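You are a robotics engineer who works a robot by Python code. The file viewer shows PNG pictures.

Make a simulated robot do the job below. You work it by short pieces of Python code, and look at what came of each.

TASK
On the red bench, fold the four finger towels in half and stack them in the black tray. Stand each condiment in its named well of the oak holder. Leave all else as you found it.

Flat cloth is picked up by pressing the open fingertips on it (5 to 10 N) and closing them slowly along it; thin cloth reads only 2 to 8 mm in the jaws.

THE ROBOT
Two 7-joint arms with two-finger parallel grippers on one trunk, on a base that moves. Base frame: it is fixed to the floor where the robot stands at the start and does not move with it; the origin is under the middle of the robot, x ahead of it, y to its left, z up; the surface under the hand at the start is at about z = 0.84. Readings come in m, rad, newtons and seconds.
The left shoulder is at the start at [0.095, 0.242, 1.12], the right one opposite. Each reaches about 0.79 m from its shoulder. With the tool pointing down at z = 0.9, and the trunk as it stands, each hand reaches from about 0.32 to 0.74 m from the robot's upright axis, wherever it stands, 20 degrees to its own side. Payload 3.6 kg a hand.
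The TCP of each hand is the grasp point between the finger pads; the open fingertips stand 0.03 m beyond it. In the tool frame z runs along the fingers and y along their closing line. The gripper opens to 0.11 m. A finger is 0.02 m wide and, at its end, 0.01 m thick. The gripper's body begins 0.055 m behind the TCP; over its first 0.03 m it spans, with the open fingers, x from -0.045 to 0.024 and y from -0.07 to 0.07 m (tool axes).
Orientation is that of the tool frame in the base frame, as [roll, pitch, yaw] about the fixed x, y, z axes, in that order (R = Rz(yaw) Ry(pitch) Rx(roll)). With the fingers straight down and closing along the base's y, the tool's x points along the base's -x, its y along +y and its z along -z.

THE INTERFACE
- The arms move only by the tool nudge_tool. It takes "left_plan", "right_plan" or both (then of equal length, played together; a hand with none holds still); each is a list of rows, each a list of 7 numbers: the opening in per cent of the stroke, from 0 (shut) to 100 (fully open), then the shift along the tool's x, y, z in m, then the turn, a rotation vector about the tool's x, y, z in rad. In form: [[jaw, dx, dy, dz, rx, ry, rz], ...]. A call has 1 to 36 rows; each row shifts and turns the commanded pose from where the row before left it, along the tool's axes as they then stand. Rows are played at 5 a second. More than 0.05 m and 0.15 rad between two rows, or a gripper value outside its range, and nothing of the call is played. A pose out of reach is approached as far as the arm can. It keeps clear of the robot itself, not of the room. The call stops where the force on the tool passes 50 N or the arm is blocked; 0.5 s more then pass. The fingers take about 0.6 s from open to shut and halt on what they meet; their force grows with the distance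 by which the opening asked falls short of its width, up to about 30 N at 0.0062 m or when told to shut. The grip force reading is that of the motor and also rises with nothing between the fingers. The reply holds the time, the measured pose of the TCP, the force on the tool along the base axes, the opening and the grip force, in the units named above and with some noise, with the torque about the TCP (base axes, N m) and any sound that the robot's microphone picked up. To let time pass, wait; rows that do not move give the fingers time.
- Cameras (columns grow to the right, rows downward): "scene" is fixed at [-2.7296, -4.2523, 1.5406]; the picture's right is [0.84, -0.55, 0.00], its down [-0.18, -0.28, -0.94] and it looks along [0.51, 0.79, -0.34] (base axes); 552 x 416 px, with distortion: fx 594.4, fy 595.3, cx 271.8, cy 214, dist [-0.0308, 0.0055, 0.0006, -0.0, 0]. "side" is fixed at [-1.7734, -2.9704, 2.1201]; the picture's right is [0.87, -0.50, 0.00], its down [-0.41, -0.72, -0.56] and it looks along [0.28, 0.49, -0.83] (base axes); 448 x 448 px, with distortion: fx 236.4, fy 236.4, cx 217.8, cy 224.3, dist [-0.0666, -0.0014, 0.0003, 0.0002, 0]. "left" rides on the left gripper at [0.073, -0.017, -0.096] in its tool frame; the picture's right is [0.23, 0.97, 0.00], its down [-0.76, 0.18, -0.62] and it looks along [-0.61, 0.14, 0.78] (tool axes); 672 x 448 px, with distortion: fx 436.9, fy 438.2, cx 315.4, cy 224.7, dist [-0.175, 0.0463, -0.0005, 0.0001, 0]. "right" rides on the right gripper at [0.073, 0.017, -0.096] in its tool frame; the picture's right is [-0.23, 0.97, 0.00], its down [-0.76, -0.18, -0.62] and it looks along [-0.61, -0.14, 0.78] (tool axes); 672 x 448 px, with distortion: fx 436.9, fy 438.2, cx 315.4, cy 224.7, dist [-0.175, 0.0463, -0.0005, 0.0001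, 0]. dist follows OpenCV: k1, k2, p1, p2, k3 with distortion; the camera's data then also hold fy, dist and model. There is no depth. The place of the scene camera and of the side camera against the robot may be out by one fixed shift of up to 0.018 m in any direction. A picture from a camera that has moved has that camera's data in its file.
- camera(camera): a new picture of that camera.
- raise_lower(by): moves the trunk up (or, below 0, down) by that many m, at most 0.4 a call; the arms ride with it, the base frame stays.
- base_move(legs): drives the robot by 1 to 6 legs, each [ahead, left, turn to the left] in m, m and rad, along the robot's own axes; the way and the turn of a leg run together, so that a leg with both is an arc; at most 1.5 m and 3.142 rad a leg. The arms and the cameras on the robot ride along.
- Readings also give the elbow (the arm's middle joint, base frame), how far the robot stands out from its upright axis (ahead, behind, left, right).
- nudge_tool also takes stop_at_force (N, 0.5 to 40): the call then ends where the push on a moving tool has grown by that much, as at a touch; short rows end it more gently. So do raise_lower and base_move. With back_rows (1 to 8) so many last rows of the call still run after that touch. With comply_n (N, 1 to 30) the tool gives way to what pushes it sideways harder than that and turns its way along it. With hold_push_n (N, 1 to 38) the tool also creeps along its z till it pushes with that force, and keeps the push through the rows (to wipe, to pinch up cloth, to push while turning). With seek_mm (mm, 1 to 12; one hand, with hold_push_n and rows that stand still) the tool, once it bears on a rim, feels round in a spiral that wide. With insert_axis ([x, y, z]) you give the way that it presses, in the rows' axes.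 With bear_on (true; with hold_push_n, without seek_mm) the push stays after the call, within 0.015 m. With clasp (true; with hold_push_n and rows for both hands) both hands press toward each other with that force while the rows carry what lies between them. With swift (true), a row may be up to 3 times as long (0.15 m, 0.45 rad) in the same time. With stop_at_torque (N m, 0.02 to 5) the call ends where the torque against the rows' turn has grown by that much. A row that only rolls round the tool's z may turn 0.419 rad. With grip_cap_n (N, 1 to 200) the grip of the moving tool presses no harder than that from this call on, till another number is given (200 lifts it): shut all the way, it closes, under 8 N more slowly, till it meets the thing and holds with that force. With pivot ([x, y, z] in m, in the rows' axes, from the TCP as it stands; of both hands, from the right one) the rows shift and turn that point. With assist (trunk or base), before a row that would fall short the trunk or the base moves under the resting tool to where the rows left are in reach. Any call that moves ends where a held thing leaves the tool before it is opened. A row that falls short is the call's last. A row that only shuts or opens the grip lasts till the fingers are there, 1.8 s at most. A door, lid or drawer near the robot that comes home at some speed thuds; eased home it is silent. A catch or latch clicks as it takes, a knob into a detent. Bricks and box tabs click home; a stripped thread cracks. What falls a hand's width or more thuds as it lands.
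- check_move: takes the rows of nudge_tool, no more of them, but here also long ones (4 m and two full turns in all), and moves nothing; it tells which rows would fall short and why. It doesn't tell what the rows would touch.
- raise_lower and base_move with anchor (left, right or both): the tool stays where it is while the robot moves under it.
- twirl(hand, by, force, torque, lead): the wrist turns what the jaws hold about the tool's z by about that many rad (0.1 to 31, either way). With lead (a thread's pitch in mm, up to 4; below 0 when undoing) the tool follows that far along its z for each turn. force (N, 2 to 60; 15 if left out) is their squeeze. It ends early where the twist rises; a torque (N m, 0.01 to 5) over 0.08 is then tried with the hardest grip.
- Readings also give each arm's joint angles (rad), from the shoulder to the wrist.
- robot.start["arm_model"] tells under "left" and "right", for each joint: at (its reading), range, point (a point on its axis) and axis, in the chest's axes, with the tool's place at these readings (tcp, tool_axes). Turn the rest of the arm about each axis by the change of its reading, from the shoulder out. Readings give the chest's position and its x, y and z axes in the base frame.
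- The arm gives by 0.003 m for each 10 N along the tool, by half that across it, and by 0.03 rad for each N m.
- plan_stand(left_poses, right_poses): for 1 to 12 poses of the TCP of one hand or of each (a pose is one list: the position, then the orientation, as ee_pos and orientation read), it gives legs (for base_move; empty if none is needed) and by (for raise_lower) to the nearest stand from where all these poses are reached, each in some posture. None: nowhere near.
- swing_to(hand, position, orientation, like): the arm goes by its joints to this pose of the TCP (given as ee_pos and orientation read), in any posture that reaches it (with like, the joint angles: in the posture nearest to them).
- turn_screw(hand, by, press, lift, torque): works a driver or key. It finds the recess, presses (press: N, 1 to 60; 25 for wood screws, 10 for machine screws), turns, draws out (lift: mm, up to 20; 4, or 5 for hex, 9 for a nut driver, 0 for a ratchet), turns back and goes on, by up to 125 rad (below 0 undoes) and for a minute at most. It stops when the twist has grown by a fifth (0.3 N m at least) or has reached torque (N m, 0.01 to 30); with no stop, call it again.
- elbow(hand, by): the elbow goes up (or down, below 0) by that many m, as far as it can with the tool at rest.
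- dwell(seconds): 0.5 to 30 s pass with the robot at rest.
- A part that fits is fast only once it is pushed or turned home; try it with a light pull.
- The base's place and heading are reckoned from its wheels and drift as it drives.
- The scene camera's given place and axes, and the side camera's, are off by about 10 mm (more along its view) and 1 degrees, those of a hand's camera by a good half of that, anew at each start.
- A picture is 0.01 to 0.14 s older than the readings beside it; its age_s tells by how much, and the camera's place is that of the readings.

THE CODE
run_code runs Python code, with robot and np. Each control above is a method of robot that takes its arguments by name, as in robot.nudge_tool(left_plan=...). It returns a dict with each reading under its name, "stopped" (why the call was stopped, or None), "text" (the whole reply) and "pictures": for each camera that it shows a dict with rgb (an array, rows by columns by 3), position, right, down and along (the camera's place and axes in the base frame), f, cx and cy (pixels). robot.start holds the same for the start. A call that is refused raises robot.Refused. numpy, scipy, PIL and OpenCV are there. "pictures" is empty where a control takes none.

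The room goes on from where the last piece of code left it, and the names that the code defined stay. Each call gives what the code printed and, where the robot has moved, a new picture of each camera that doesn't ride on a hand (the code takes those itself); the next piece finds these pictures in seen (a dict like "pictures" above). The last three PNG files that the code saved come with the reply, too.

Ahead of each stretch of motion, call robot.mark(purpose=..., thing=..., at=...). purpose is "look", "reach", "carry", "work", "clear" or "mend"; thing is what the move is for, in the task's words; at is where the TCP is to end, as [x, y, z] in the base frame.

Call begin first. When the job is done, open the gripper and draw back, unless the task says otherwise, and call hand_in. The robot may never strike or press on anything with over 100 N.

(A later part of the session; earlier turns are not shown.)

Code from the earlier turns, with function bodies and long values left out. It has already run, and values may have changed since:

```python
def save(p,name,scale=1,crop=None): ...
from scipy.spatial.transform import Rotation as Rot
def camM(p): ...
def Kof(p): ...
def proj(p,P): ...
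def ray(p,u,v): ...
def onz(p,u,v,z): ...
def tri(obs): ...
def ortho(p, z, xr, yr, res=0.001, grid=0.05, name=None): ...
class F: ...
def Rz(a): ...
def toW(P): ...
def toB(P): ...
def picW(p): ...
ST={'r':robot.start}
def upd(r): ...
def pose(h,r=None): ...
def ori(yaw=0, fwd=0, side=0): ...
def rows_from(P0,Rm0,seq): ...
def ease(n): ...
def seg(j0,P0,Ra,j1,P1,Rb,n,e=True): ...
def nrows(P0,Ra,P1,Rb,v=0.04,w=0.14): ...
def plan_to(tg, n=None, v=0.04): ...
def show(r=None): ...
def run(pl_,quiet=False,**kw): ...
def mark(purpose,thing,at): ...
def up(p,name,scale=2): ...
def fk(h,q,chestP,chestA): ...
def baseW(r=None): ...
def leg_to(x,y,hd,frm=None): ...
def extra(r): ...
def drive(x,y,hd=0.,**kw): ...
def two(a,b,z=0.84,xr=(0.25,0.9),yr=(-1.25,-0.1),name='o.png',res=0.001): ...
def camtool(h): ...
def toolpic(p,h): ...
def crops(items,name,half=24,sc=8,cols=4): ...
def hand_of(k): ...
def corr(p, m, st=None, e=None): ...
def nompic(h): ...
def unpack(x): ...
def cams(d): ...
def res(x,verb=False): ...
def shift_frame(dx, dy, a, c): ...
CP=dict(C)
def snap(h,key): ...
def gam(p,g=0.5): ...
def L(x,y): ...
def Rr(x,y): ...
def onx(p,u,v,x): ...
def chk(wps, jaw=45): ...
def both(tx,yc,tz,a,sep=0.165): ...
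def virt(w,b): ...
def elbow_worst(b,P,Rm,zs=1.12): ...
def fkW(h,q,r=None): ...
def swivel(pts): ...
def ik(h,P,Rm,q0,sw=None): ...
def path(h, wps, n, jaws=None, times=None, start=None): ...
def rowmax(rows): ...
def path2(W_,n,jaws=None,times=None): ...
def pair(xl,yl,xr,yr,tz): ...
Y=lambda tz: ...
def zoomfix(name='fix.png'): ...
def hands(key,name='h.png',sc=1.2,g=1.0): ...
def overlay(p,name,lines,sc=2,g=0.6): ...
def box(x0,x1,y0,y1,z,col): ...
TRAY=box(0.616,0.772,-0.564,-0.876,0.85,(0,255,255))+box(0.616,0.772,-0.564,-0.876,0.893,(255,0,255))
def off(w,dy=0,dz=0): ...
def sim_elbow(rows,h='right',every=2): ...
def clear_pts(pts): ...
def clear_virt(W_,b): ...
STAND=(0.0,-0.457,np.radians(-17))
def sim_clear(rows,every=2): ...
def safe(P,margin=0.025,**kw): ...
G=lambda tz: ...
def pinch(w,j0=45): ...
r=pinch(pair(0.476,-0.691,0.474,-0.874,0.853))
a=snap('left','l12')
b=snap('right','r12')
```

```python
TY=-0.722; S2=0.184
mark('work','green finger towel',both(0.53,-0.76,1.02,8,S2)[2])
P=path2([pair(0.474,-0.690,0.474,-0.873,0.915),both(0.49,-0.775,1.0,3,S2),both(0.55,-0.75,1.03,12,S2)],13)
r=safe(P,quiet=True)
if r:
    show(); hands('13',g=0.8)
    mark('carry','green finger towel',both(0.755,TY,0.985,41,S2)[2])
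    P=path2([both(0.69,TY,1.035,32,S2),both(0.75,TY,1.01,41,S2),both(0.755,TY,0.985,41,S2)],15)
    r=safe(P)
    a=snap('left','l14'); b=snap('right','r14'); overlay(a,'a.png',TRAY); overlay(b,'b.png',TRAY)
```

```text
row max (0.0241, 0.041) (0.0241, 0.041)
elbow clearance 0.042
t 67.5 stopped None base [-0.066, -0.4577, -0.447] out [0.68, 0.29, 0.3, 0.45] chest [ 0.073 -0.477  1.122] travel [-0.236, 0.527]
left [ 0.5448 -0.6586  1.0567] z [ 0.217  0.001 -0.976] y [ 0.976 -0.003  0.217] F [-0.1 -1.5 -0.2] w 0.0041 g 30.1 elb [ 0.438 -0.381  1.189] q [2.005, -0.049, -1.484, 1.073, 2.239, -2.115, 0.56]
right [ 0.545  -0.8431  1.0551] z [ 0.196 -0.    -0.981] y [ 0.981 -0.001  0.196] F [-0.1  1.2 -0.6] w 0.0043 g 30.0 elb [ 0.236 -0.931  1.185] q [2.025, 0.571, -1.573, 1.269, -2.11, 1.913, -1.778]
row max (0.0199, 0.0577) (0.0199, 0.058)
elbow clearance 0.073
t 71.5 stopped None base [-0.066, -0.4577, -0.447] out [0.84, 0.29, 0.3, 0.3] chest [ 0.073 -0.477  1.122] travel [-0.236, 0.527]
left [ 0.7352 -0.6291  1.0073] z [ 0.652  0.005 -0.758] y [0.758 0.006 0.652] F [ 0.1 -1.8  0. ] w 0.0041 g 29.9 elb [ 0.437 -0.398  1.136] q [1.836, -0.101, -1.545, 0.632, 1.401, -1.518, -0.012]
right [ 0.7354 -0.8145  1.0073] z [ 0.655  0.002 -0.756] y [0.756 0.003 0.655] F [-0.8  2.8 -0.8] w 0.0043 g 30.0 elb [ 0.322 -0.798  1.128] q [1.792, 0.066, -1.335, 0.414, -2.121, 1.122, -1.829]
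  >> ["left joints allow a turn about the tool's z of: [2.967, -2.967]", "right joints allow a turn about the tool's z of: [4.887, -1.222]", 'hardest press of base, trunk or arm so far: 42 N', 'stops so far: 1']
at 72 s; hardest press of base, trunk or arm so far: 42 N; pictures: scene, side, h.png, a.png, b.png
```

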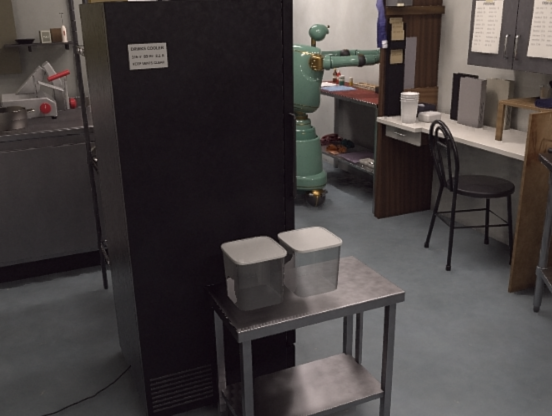

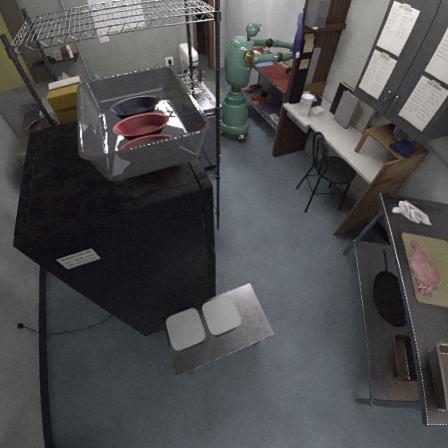

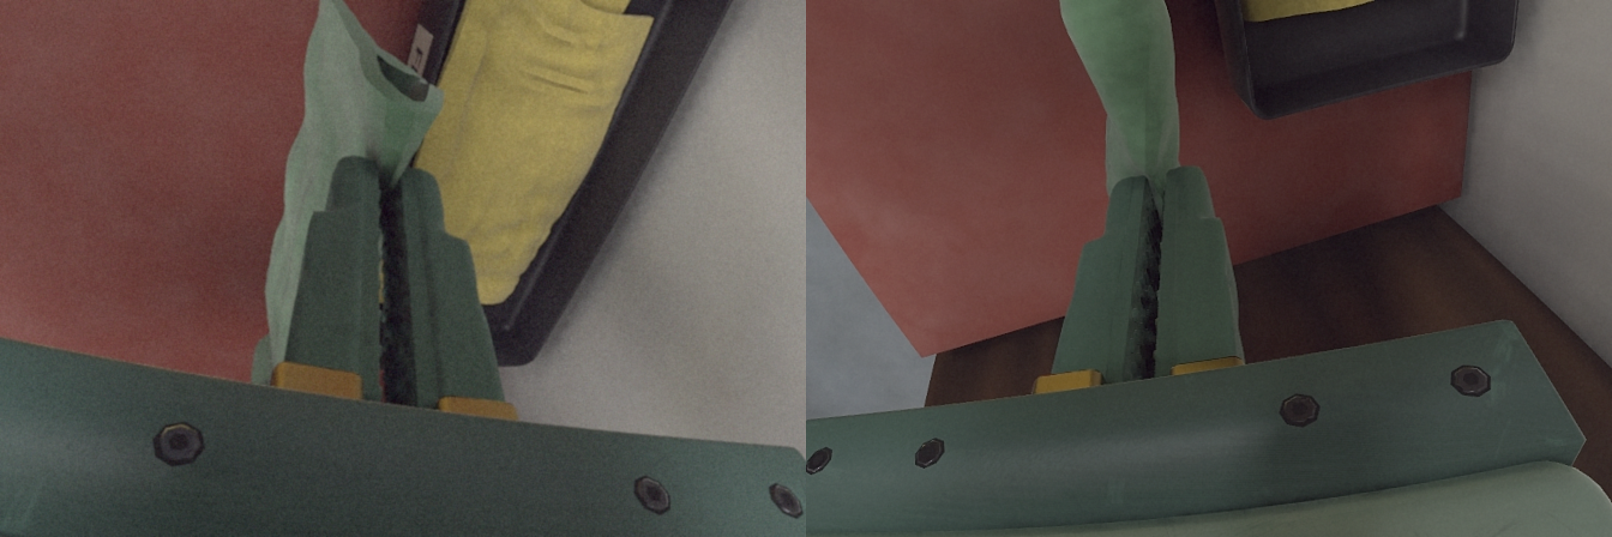

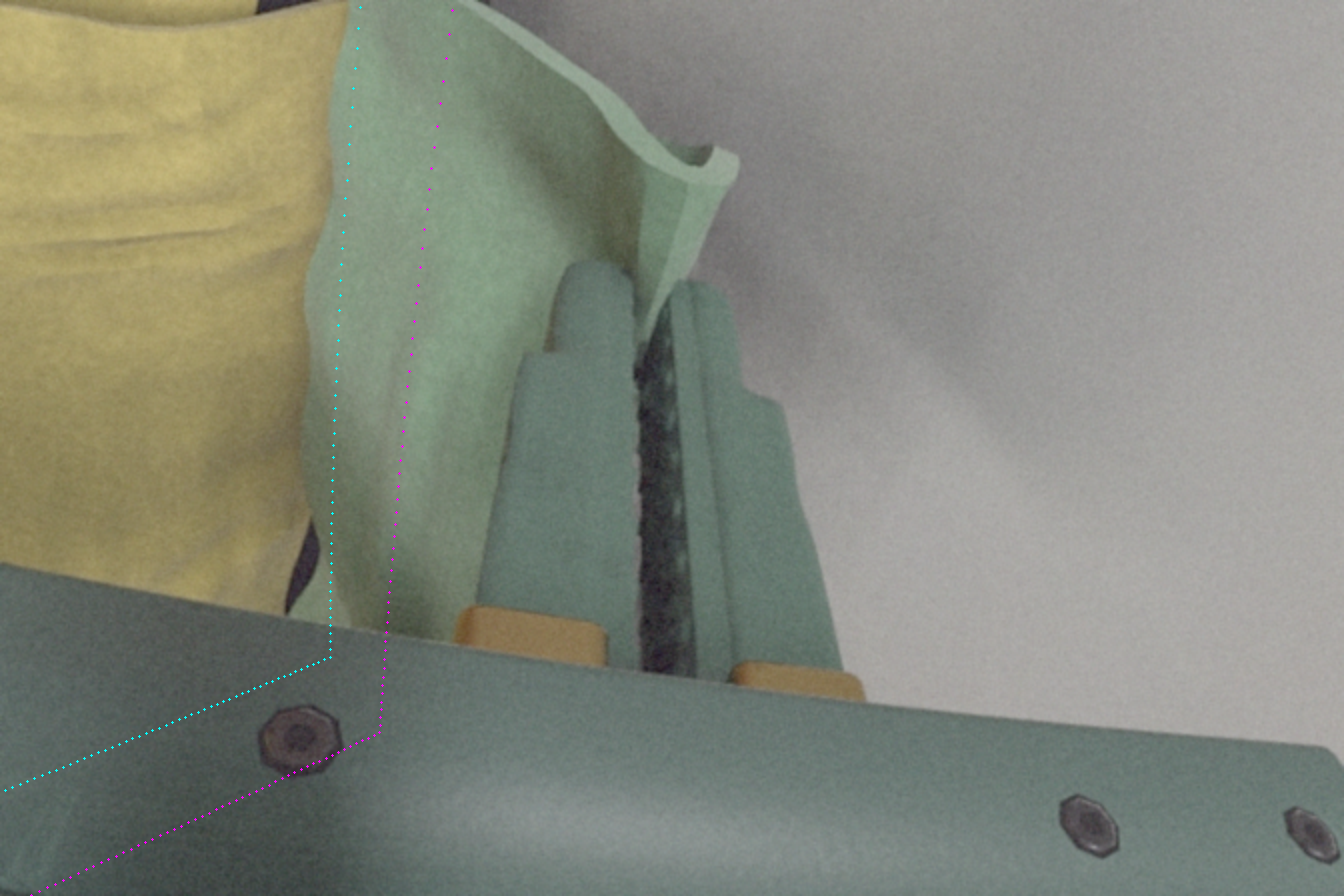

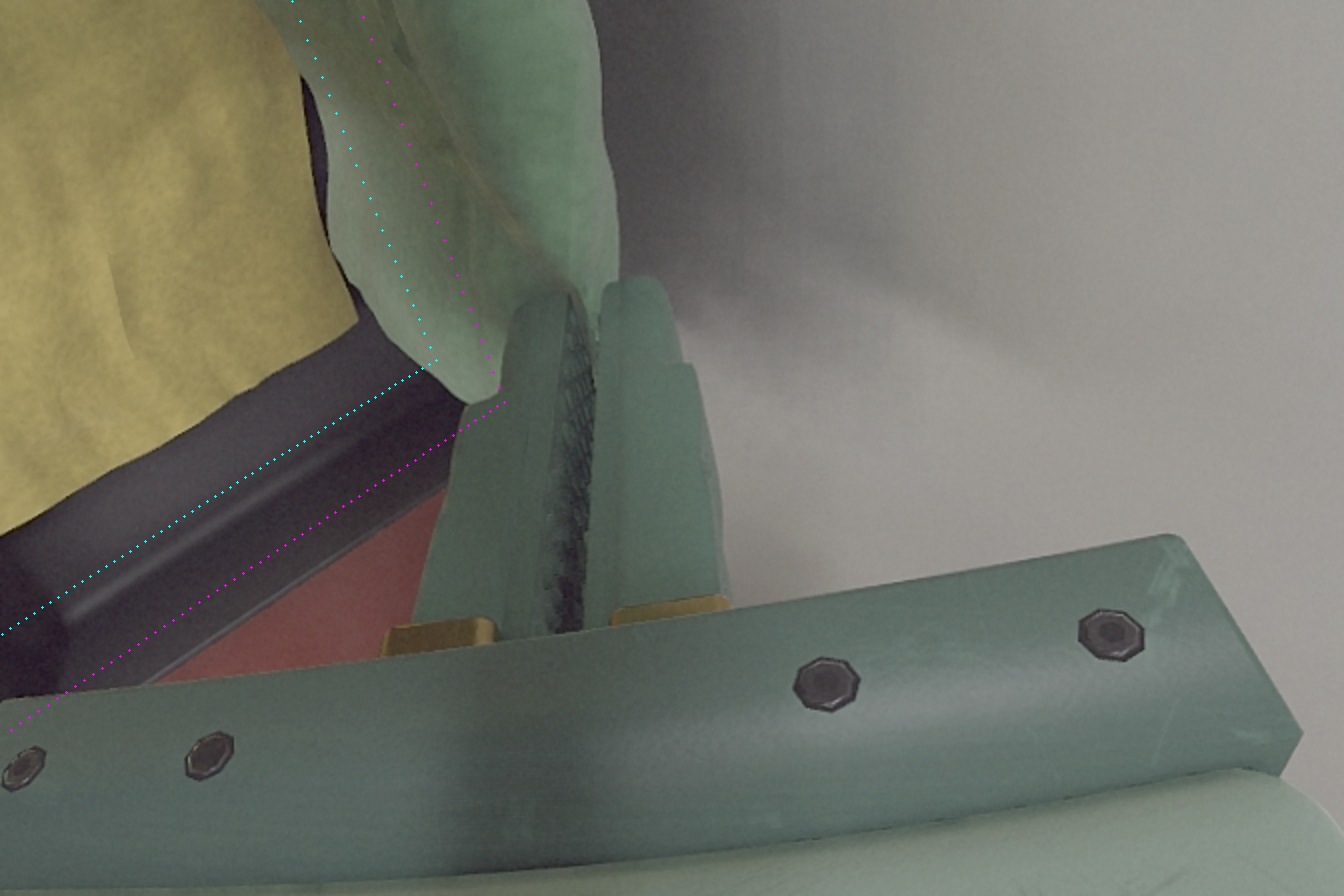

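```python
TY=-0.724
E=both(0.653,TY,0.881,30,S2)
mark('carry','green finger towel',E[2])
P=path2([both(0.745,TY,0.964,40,S2),both(0.70,TY,0.930,36,S2),both(0.670,TY,0.903,32,S2),E],16)
r=safe(P)
a=snap('left','l15'); b=snap('right','r15')
overlay(a,'a.png',TRAY); overlay(b,'b.png',TRAY); two(gam(a,.6),gam(b,.6),z=0.864,xr=(0.55,0.85),yr=(-0.95,-0.5),res=0.0005)
```

```text
row max (0.0118, 0.0209) (0.0118, 0.0209)
elbow clearance 0.096
t 75.4 stopped None base [-0.066, -0.4577, -0.447] out [0.74, 0.29, 0.3, 0.42] chest [ 0.073 -0.477  1.123] travel [-0.236, 0.527]
left [ 0.6382 -0.6312  0.9068] z [ 0.502 -0.003 -0.865] y [ 0.865 -0.     0.502] F [ 0.3 -0.9  0.2] w 0.0041 g 29.8 elb [ 0.456 -0.355  1.095] q [1.71, 0.049, -1.616, 1.117, 1.513, -1.677, 0.368]
right [ 0.6385 -0.8156  0.907 ] z [ 0.506 -0.001 -0.863] y [ 0.862 -0.008  0.506] F [-0.6  1.2 -0.6] w 0.0041 g 30.4 elb [ 0.266 -0.903  1.077] q [1.623, 0.45, -1.44, 1.162, -2.314, 1.281, -1.454]
  >> ["left joints allow a turn about the tool's z of: [3.316, -2.618]", "right joints allow a turn about the tool's z of: [4.712, -1.571]", 'hardest press of base, trunk or arm so far: 42 N', 'stops so far: 1']
at 76 s; hardest press of base, trunk or arm so far: 42 N; pictures: scene, side, a.png, b.png, o.png
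```

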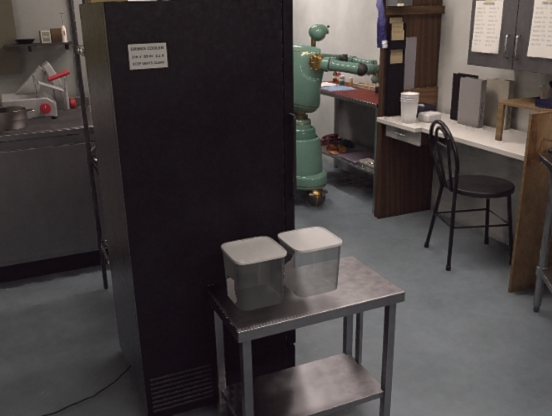

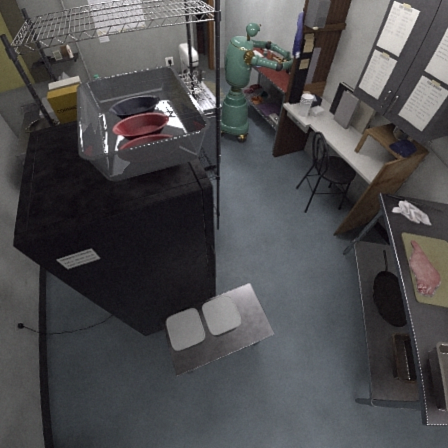

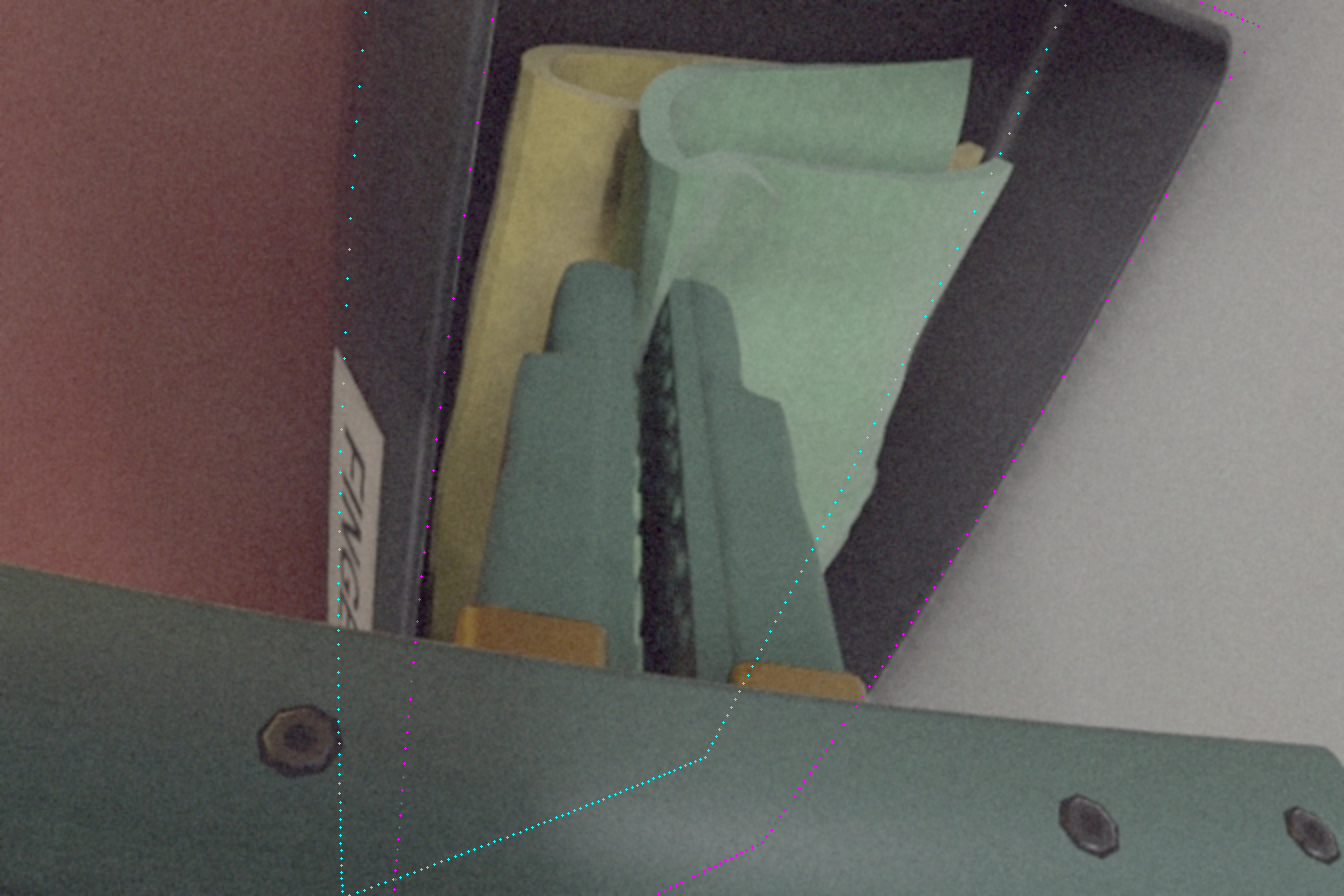

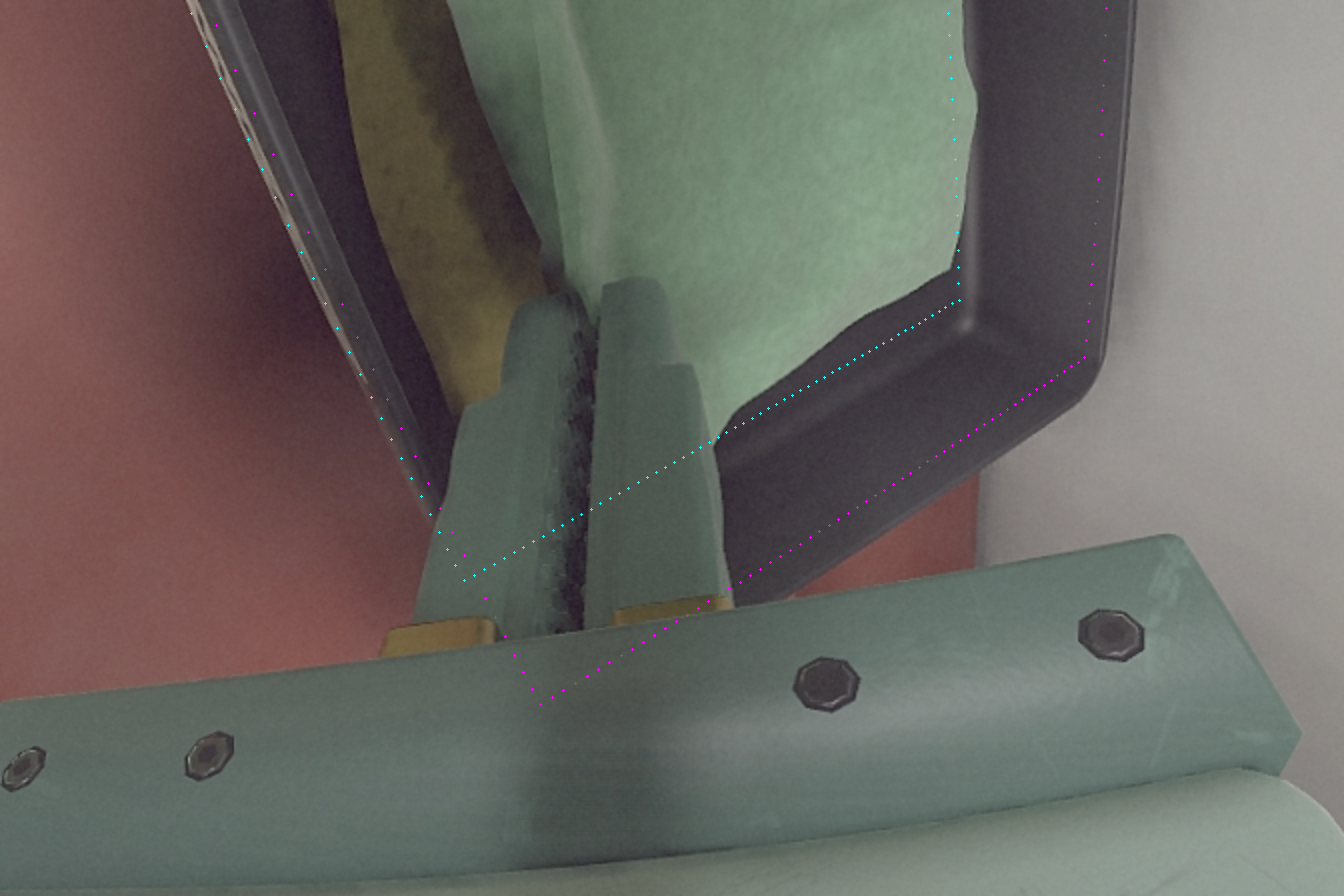

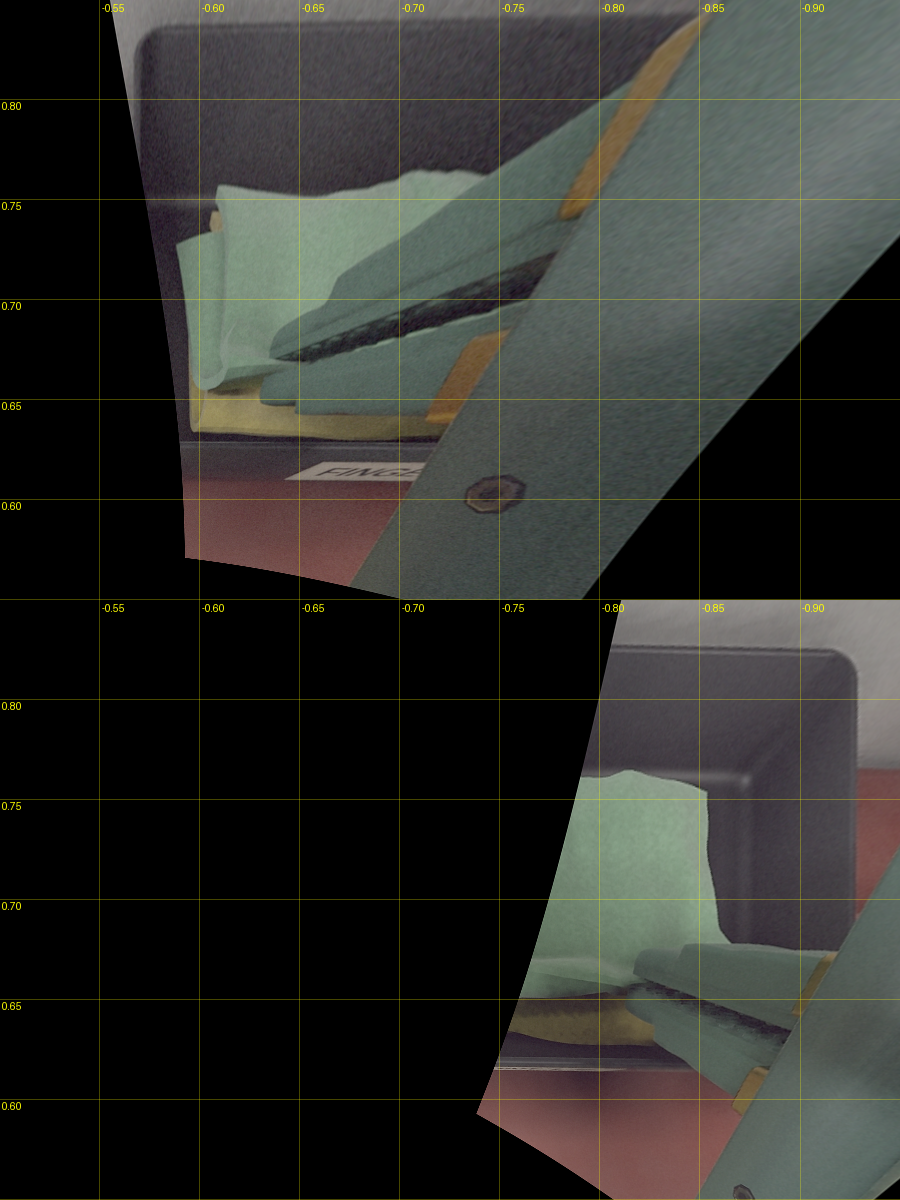

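```python
E=both(0.640,TY+0.005,0.886,27,S2)
mark('carry','green finger towel',E[2])
r=safe(path2([E],4),quiet=True); print(r['left_wrist_force'],r['right_wrist_force'])
a=snap('left','l16'); b=snap('right','r16')
two(gam(a,.6),gam(b,.6),z=0.860,xr=(0.58,0.80),yr=(-0.92,-0.55),res=0.0004,name='o0.png')
def release(E,thing,end):
    mark('clear',thing,end[2])
    r=safe(path2([off(E,0.006)],3,[17]),quiet=True); print(r['left_wrist_force'],r['right_wrist_force'],r['left_grip_width'],r['right_grip_width'])
    P=path2([off(E,0.008,-0.035),both(0.59,-0.68,0.98,18,S2),end],15,[17,17,17],times=[0,0.28,0.6,1])
    return safe(P)
HOME=both(0.50,-0.60,1.05,0,S2)
r=release(E,'green finger towel',HOME)
a=snap('left','l17'); b=snap('right','r17')
save(gam(a,.7),'a.png',4,(336,60,672,360)); two(gam(a,.6),gam(b,.6),z=0.860,xr=(0.58,0.82),yr=(-0.92,-0.55),res=0.0004)
```

```text
row max (0.0042, 0.0164) (0.0043, 0.0181)
elbow clearance 0.095
[0.7, -0.7, 0.1] [-0.4, 1.3, -0.4]
row max (0.0022, 0.0027) (0.0024, 0.0013)
elbow clearance 0.096
[-0.1, -0.7, 0.3] [-0.3, 0.8, -0.8] 0.0182 0.0187
row max (0.025, 0.0561) (0.025, 0.0561)
elbow clearance 0.087
t 81.6 stopped None base [-0.066, -0.4577, -0.447] out [0.61, 0.29, 0.41, 0.38] chest [ 0.072 -0.477  1.123] travel [-0.236, 0.527]
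left [ 0.5    -0.5067  1.0803] z [ 0.006 -0.003 -1.   ] y [ 1.    -0.004  0.006] F [ 0.1 -0.4  0. ] w 0.0182 g 0.1 elb [ 0.456 -0.224  1.222] q [2.14, 0.459, -1.562, 1.655, 2.623, -2.107, 0.663]
right [ 0.5004 -0.6917  1.0802] z [-0. -0. -1.] y [ 1.     0.003 -0.   ] F [ 0.3 -0.5  0. ] w 0.0187 g 0.0 elb [ 0.274 -0.866  1.219] q [2.119, 0.326, -1.592, 1.361, -2.012, 2.133, -1.552]
  >> ["left joints allow a turn about the tool's z of: [4.189, -2.967]", "right joints allow a turn about the tool's z of: [4.887, -1.396]", 'hardest press of base, trunk or arm so far: 42 N', 'stops so far: 1']
at 82 s; hardest press of base, trunk or arm so far: 42 N; pictures: scene, side, o0.png, a.png, o.png
```

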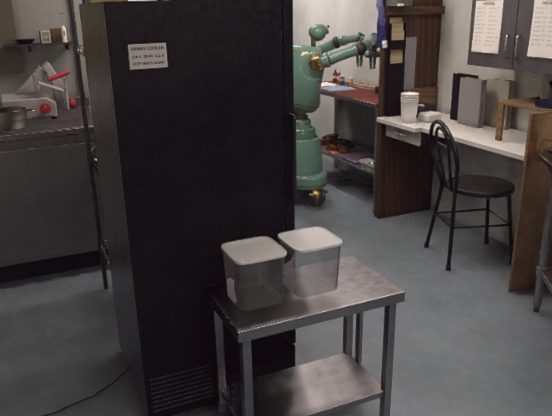

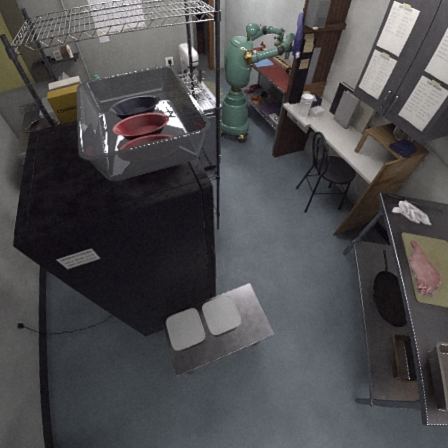

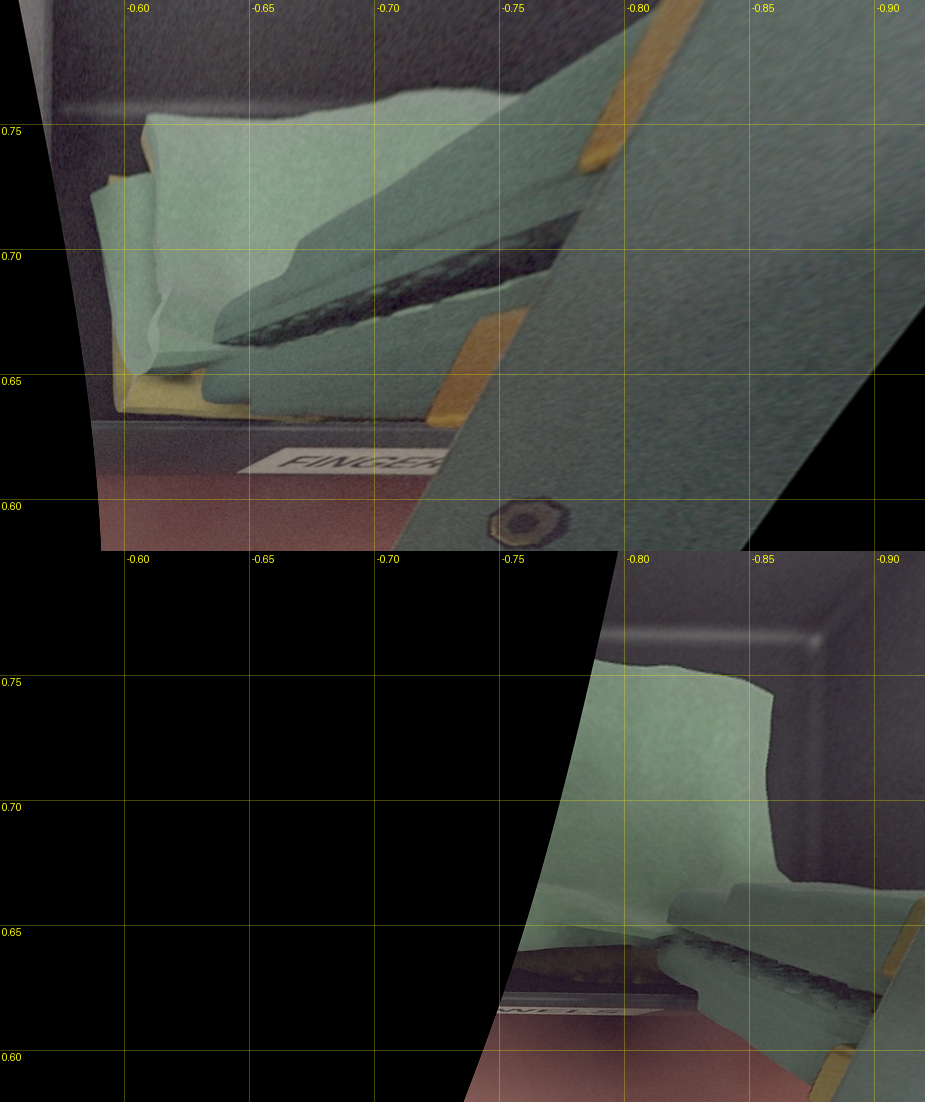

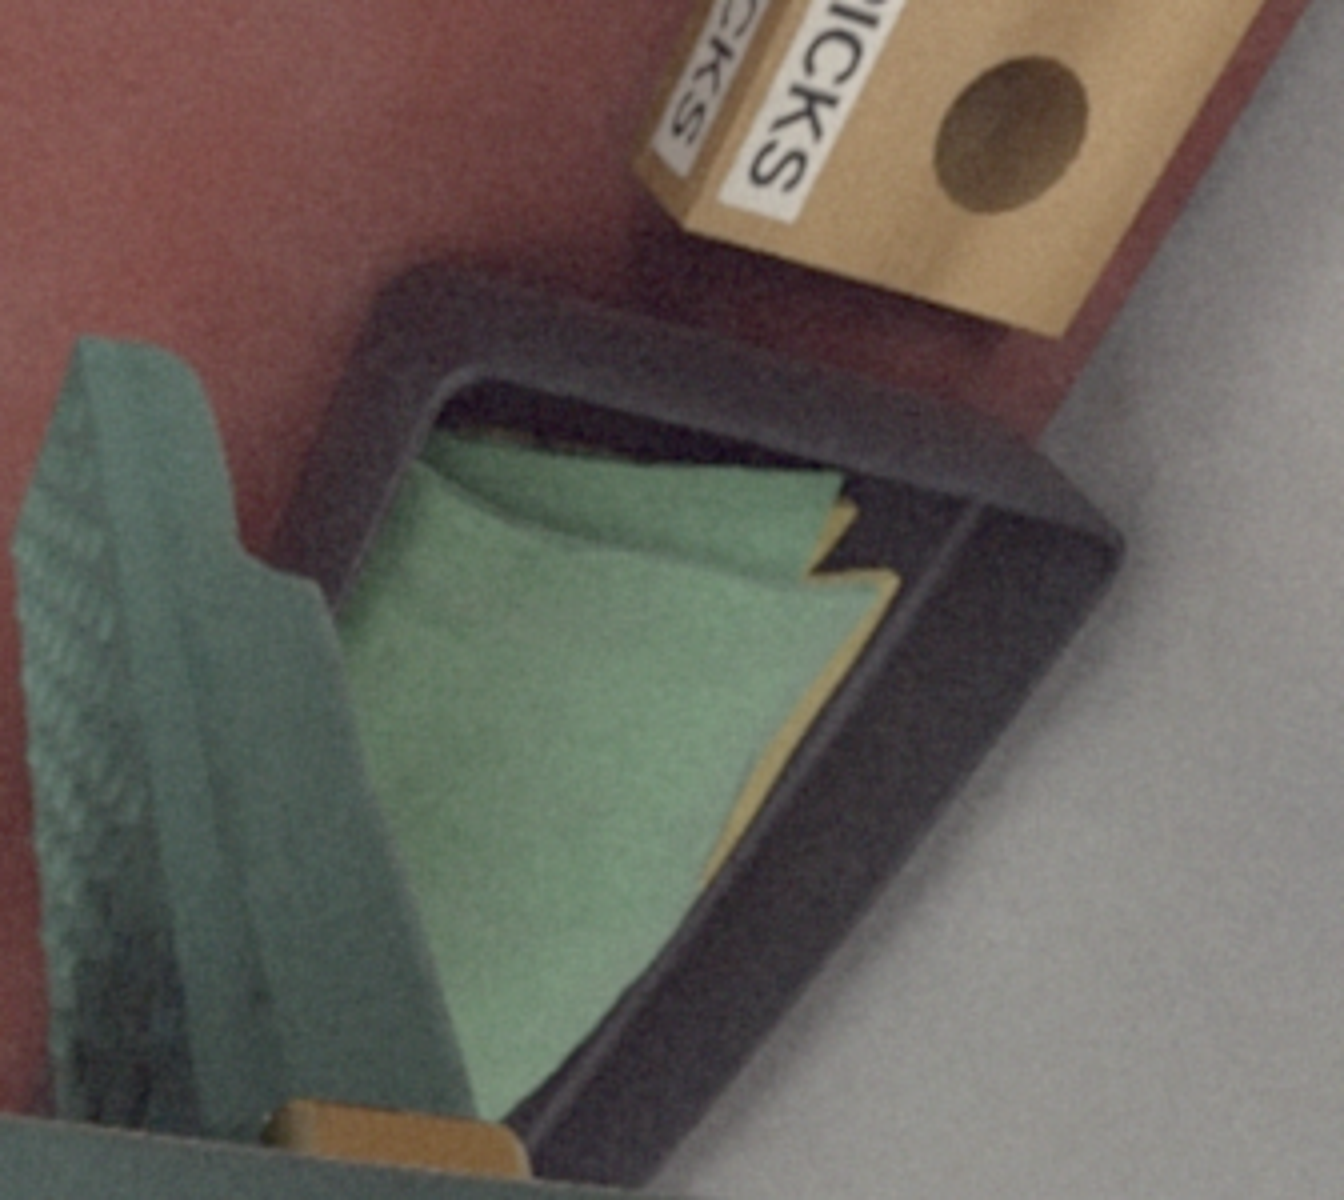

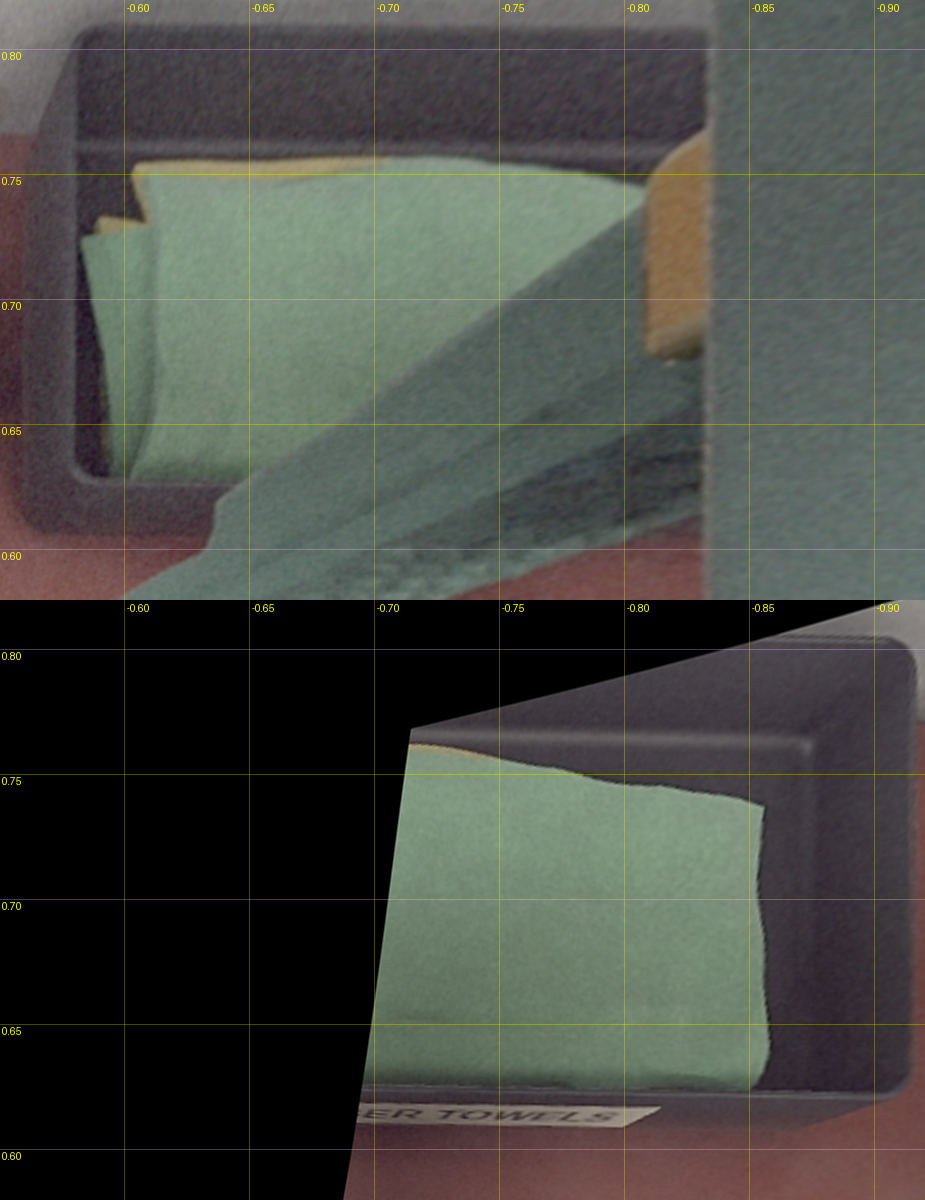

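```python
save(gam(CP['l16'],.6),'a.png',5,(330,0,580,160))
pts={'gb':(546.3,177.75),'yb':(549.8,185.8),'gt':(555.5,207),'yt':(560.5,204)}
for k,uv in pts.items(): print(k,[onz(CP['l17'],*uv,z) for z in (0.853,0.857,0.861)])
def tidy_pose(c,phi,lean,tz):
    y=np.array([np.cos(np.radians(phi)),np.sin(np.radians(phi)),0]); xh=np.array([-y[1],y[0],0])
    z=np.sin(np.radians(lean))*xh+np.cos(np.radians(lean))*np.array([0,0,-1.]); x=np.cross(y,z); Rm=np.c_[x,y,z]
    low=np.array([c[0],c[1],tz])   # the fingertips' lower edge
    return low+0.0096*x*np.sign(x[2] if abs(x[2])>1e-6 else 0)-0.03*z,Rm
b=(0,-0.32,np.radians(-2))
for lean in (15,20,25):
    Pp,Rm=tidy_pose((0.729,-0.613),-48,lean,0.852)
    w0=virt(HOME,b); Lp=pose('left')
    rows=rows_from(*pose('right'),[(40,)+virt((Pp,Rm,Pp+[-0.03,0,0.1],Rm),b)[2:],(40,)+virt((Pp,Rm,Pp,Rm),b)[2:]])
    body=np.array([[x,y,z] for x in (-0.045,0.024) for y in (-0.07,0.07) for z in (-0.055,)]+[[0.095,0.017,-0.096]])@Rm.T+Pp
    print(lean,Pp,robot.check_move(right_plan=rows)['text'][:200],'body max x',body[:,0].max(),'min z',body[:,2].min())
```

```text
gb [array([ 0.7301, -0.585 ,  0.853 ]), array([ 0.7269, -0.5832,  0.857 ]), array([ 0.7238, -0.5813,  0.861 ])]
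yb [array([ 0.7381, -0.5919,  0.853 ]), array([ 0.7349, -0.5899,  0.857 ]), array([ 0.7317, -0.588 ,  0.861 ])]
gt [array([ 0.7571, -0.6117,  0.853 ]), array([ 0.7536, -0.6096,  0.857 ]), array([ 0.7501, -0.6074,  0.861 ])]
yt [array([ 0.7602, -0.6074,  0.853 ]), array([ 0.7567, -0.6053,  0.857 ]), array([ 0.7532, -0.6032,  0.861 ])]
15 [ 0.7301 -0.612   0.8835] right hand would fall short: row 2 (row 2: the arm is stretched; short by 0.031 m and 0.0 rad; the last pose is in reach with the trunk moved by -0.15 m; with assist the robot looks for a place from w body max x 0.7912246387574678 min z 0.9249415010379416
20 [ 0.7281 -0.6138  0.8835] every row is in reach body max x 0.7813948156707357 min z 0.9197663596930735
25 [ 0.726  -0.6157  0.8832] every row is in reach body max x 0.7717736864829065 min z 0.9140754754324945
at 82 s; hardest press of base, trunk or arm so far: 42 N; pictures: scene, side, a.png
```

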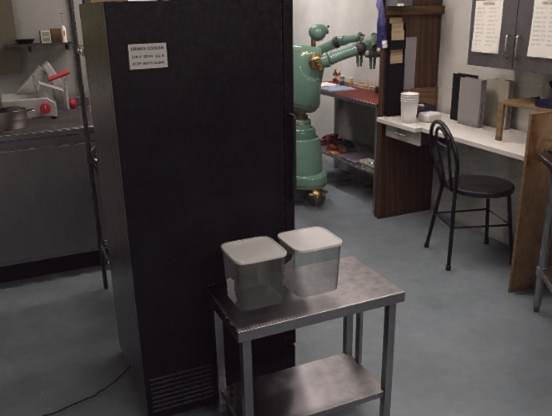

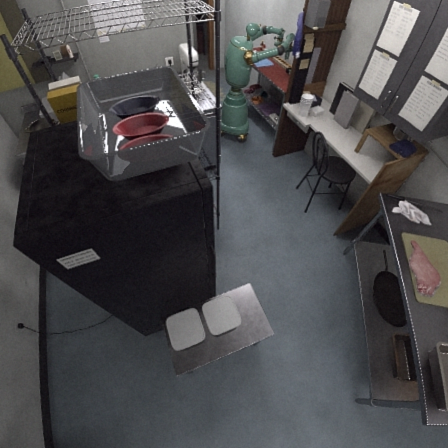

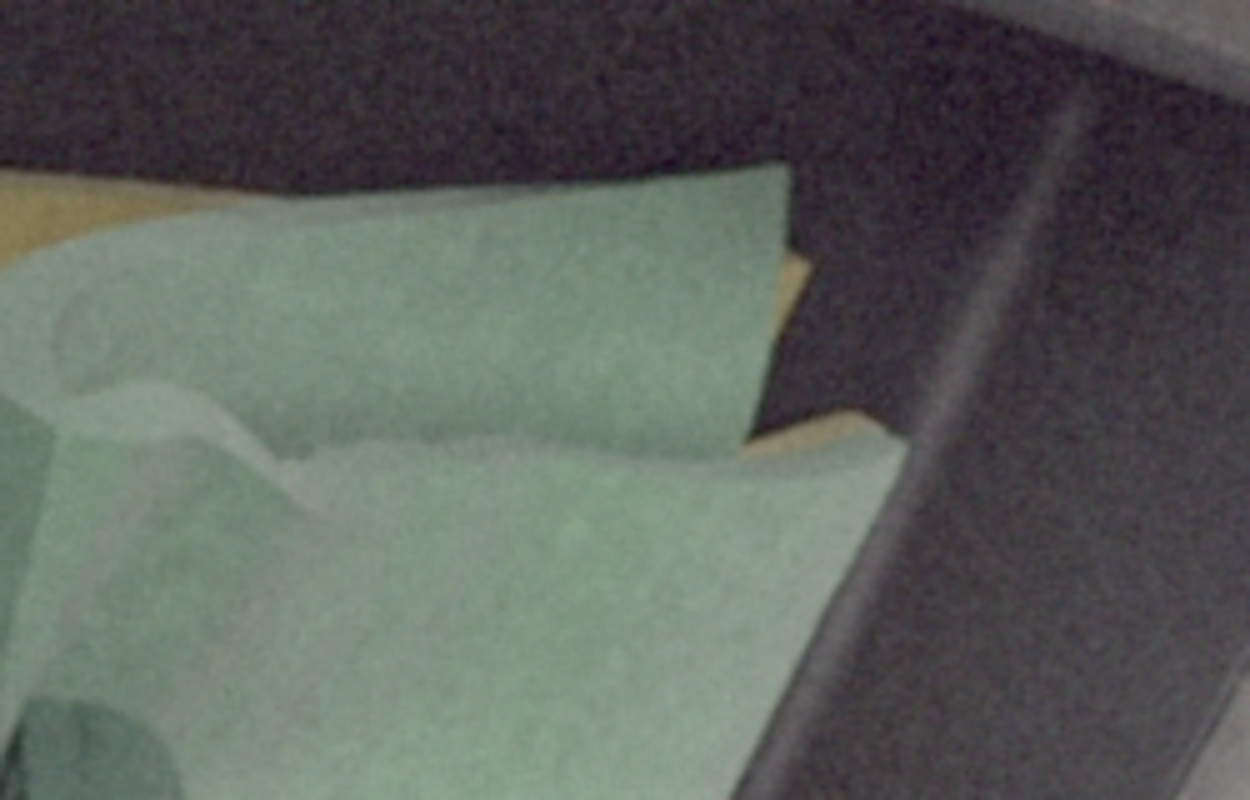

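```python
for k,uv in {'gb':(487.1,32.7),'yb':(491.9,52.1),'gt':(510.9,88.5)}.items(): print(k,tri([(CP['l16'],*uv),(CP['l17'],*pts[k])]))
mark('reach','blue finger towel',[0.53,-0.43,1.08])
drive(0.0,-0.33,np.radians(-3))
a=snap('left','l18'); b=snap('right','r18')
up(gam(a,.7),'a.png',1.5); up(gam(b,.7),'b.png',2); two(gam(a,.7),gam(b,.7),z=0.857,xr=(0.3,0.85),yr=(-0.85,-0.15),res=0.0007)
```

```text
gb (array([ 0.7331, -0.5871,  0.8501]), [array([-0.9, -1.8]), array([0.2, 0.9])])
yb (array([ 0.7425, -0.5951,  0.849 ]), [array([-1. , -2.7]), array([0.2, 1.4])])
gt (array([ 0.7486, -0.6069,  0.8633]), [array([-0.3, -1.4]), array([0. , 0.7])])
t 83.5 stopped None base [-0.0473, -0.3371, -0.2] out [0.61, 0.28, 0.41, 0.38] chest [ 0.074 -0.336  1.123] travel [-0.237, 0.526]
left [ 0.4971 -0.2618  1.0803] z [ 0.001 -0.002 -1.   ] y [0.971 0.238 0.   ] F [ 0.  -0.2  0.9] w 0.0182 g 0.1 elb [0.385 0.002 1.222] q [2.14, 0.456, -1.564, 1.649, 2.628, -2.108, 0.66]
right [ 0.542  -0.4414  1.0805] z [-0.003 -0.001 -1.   ] y [ 0.97   0.244 -0.004] F [ 0.  -0.2 -0.1] w 0.0187 g 0.0 elb [ 0.364 -0.664  1.22 ] q [2.121, 0.323, -1.593, 1.354, -2.011, 2.136, -1.557]
  >> ['hardest press of base, trunk or arm so far: 42 N', 'stops so far: 1']
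baseW [ 0.0014 -0.3329 -0.0519]
at 83 s; hardest press of base, trunk or arm so far: 42 N; pictures: scene, side, a.png, b.png, o.png
```

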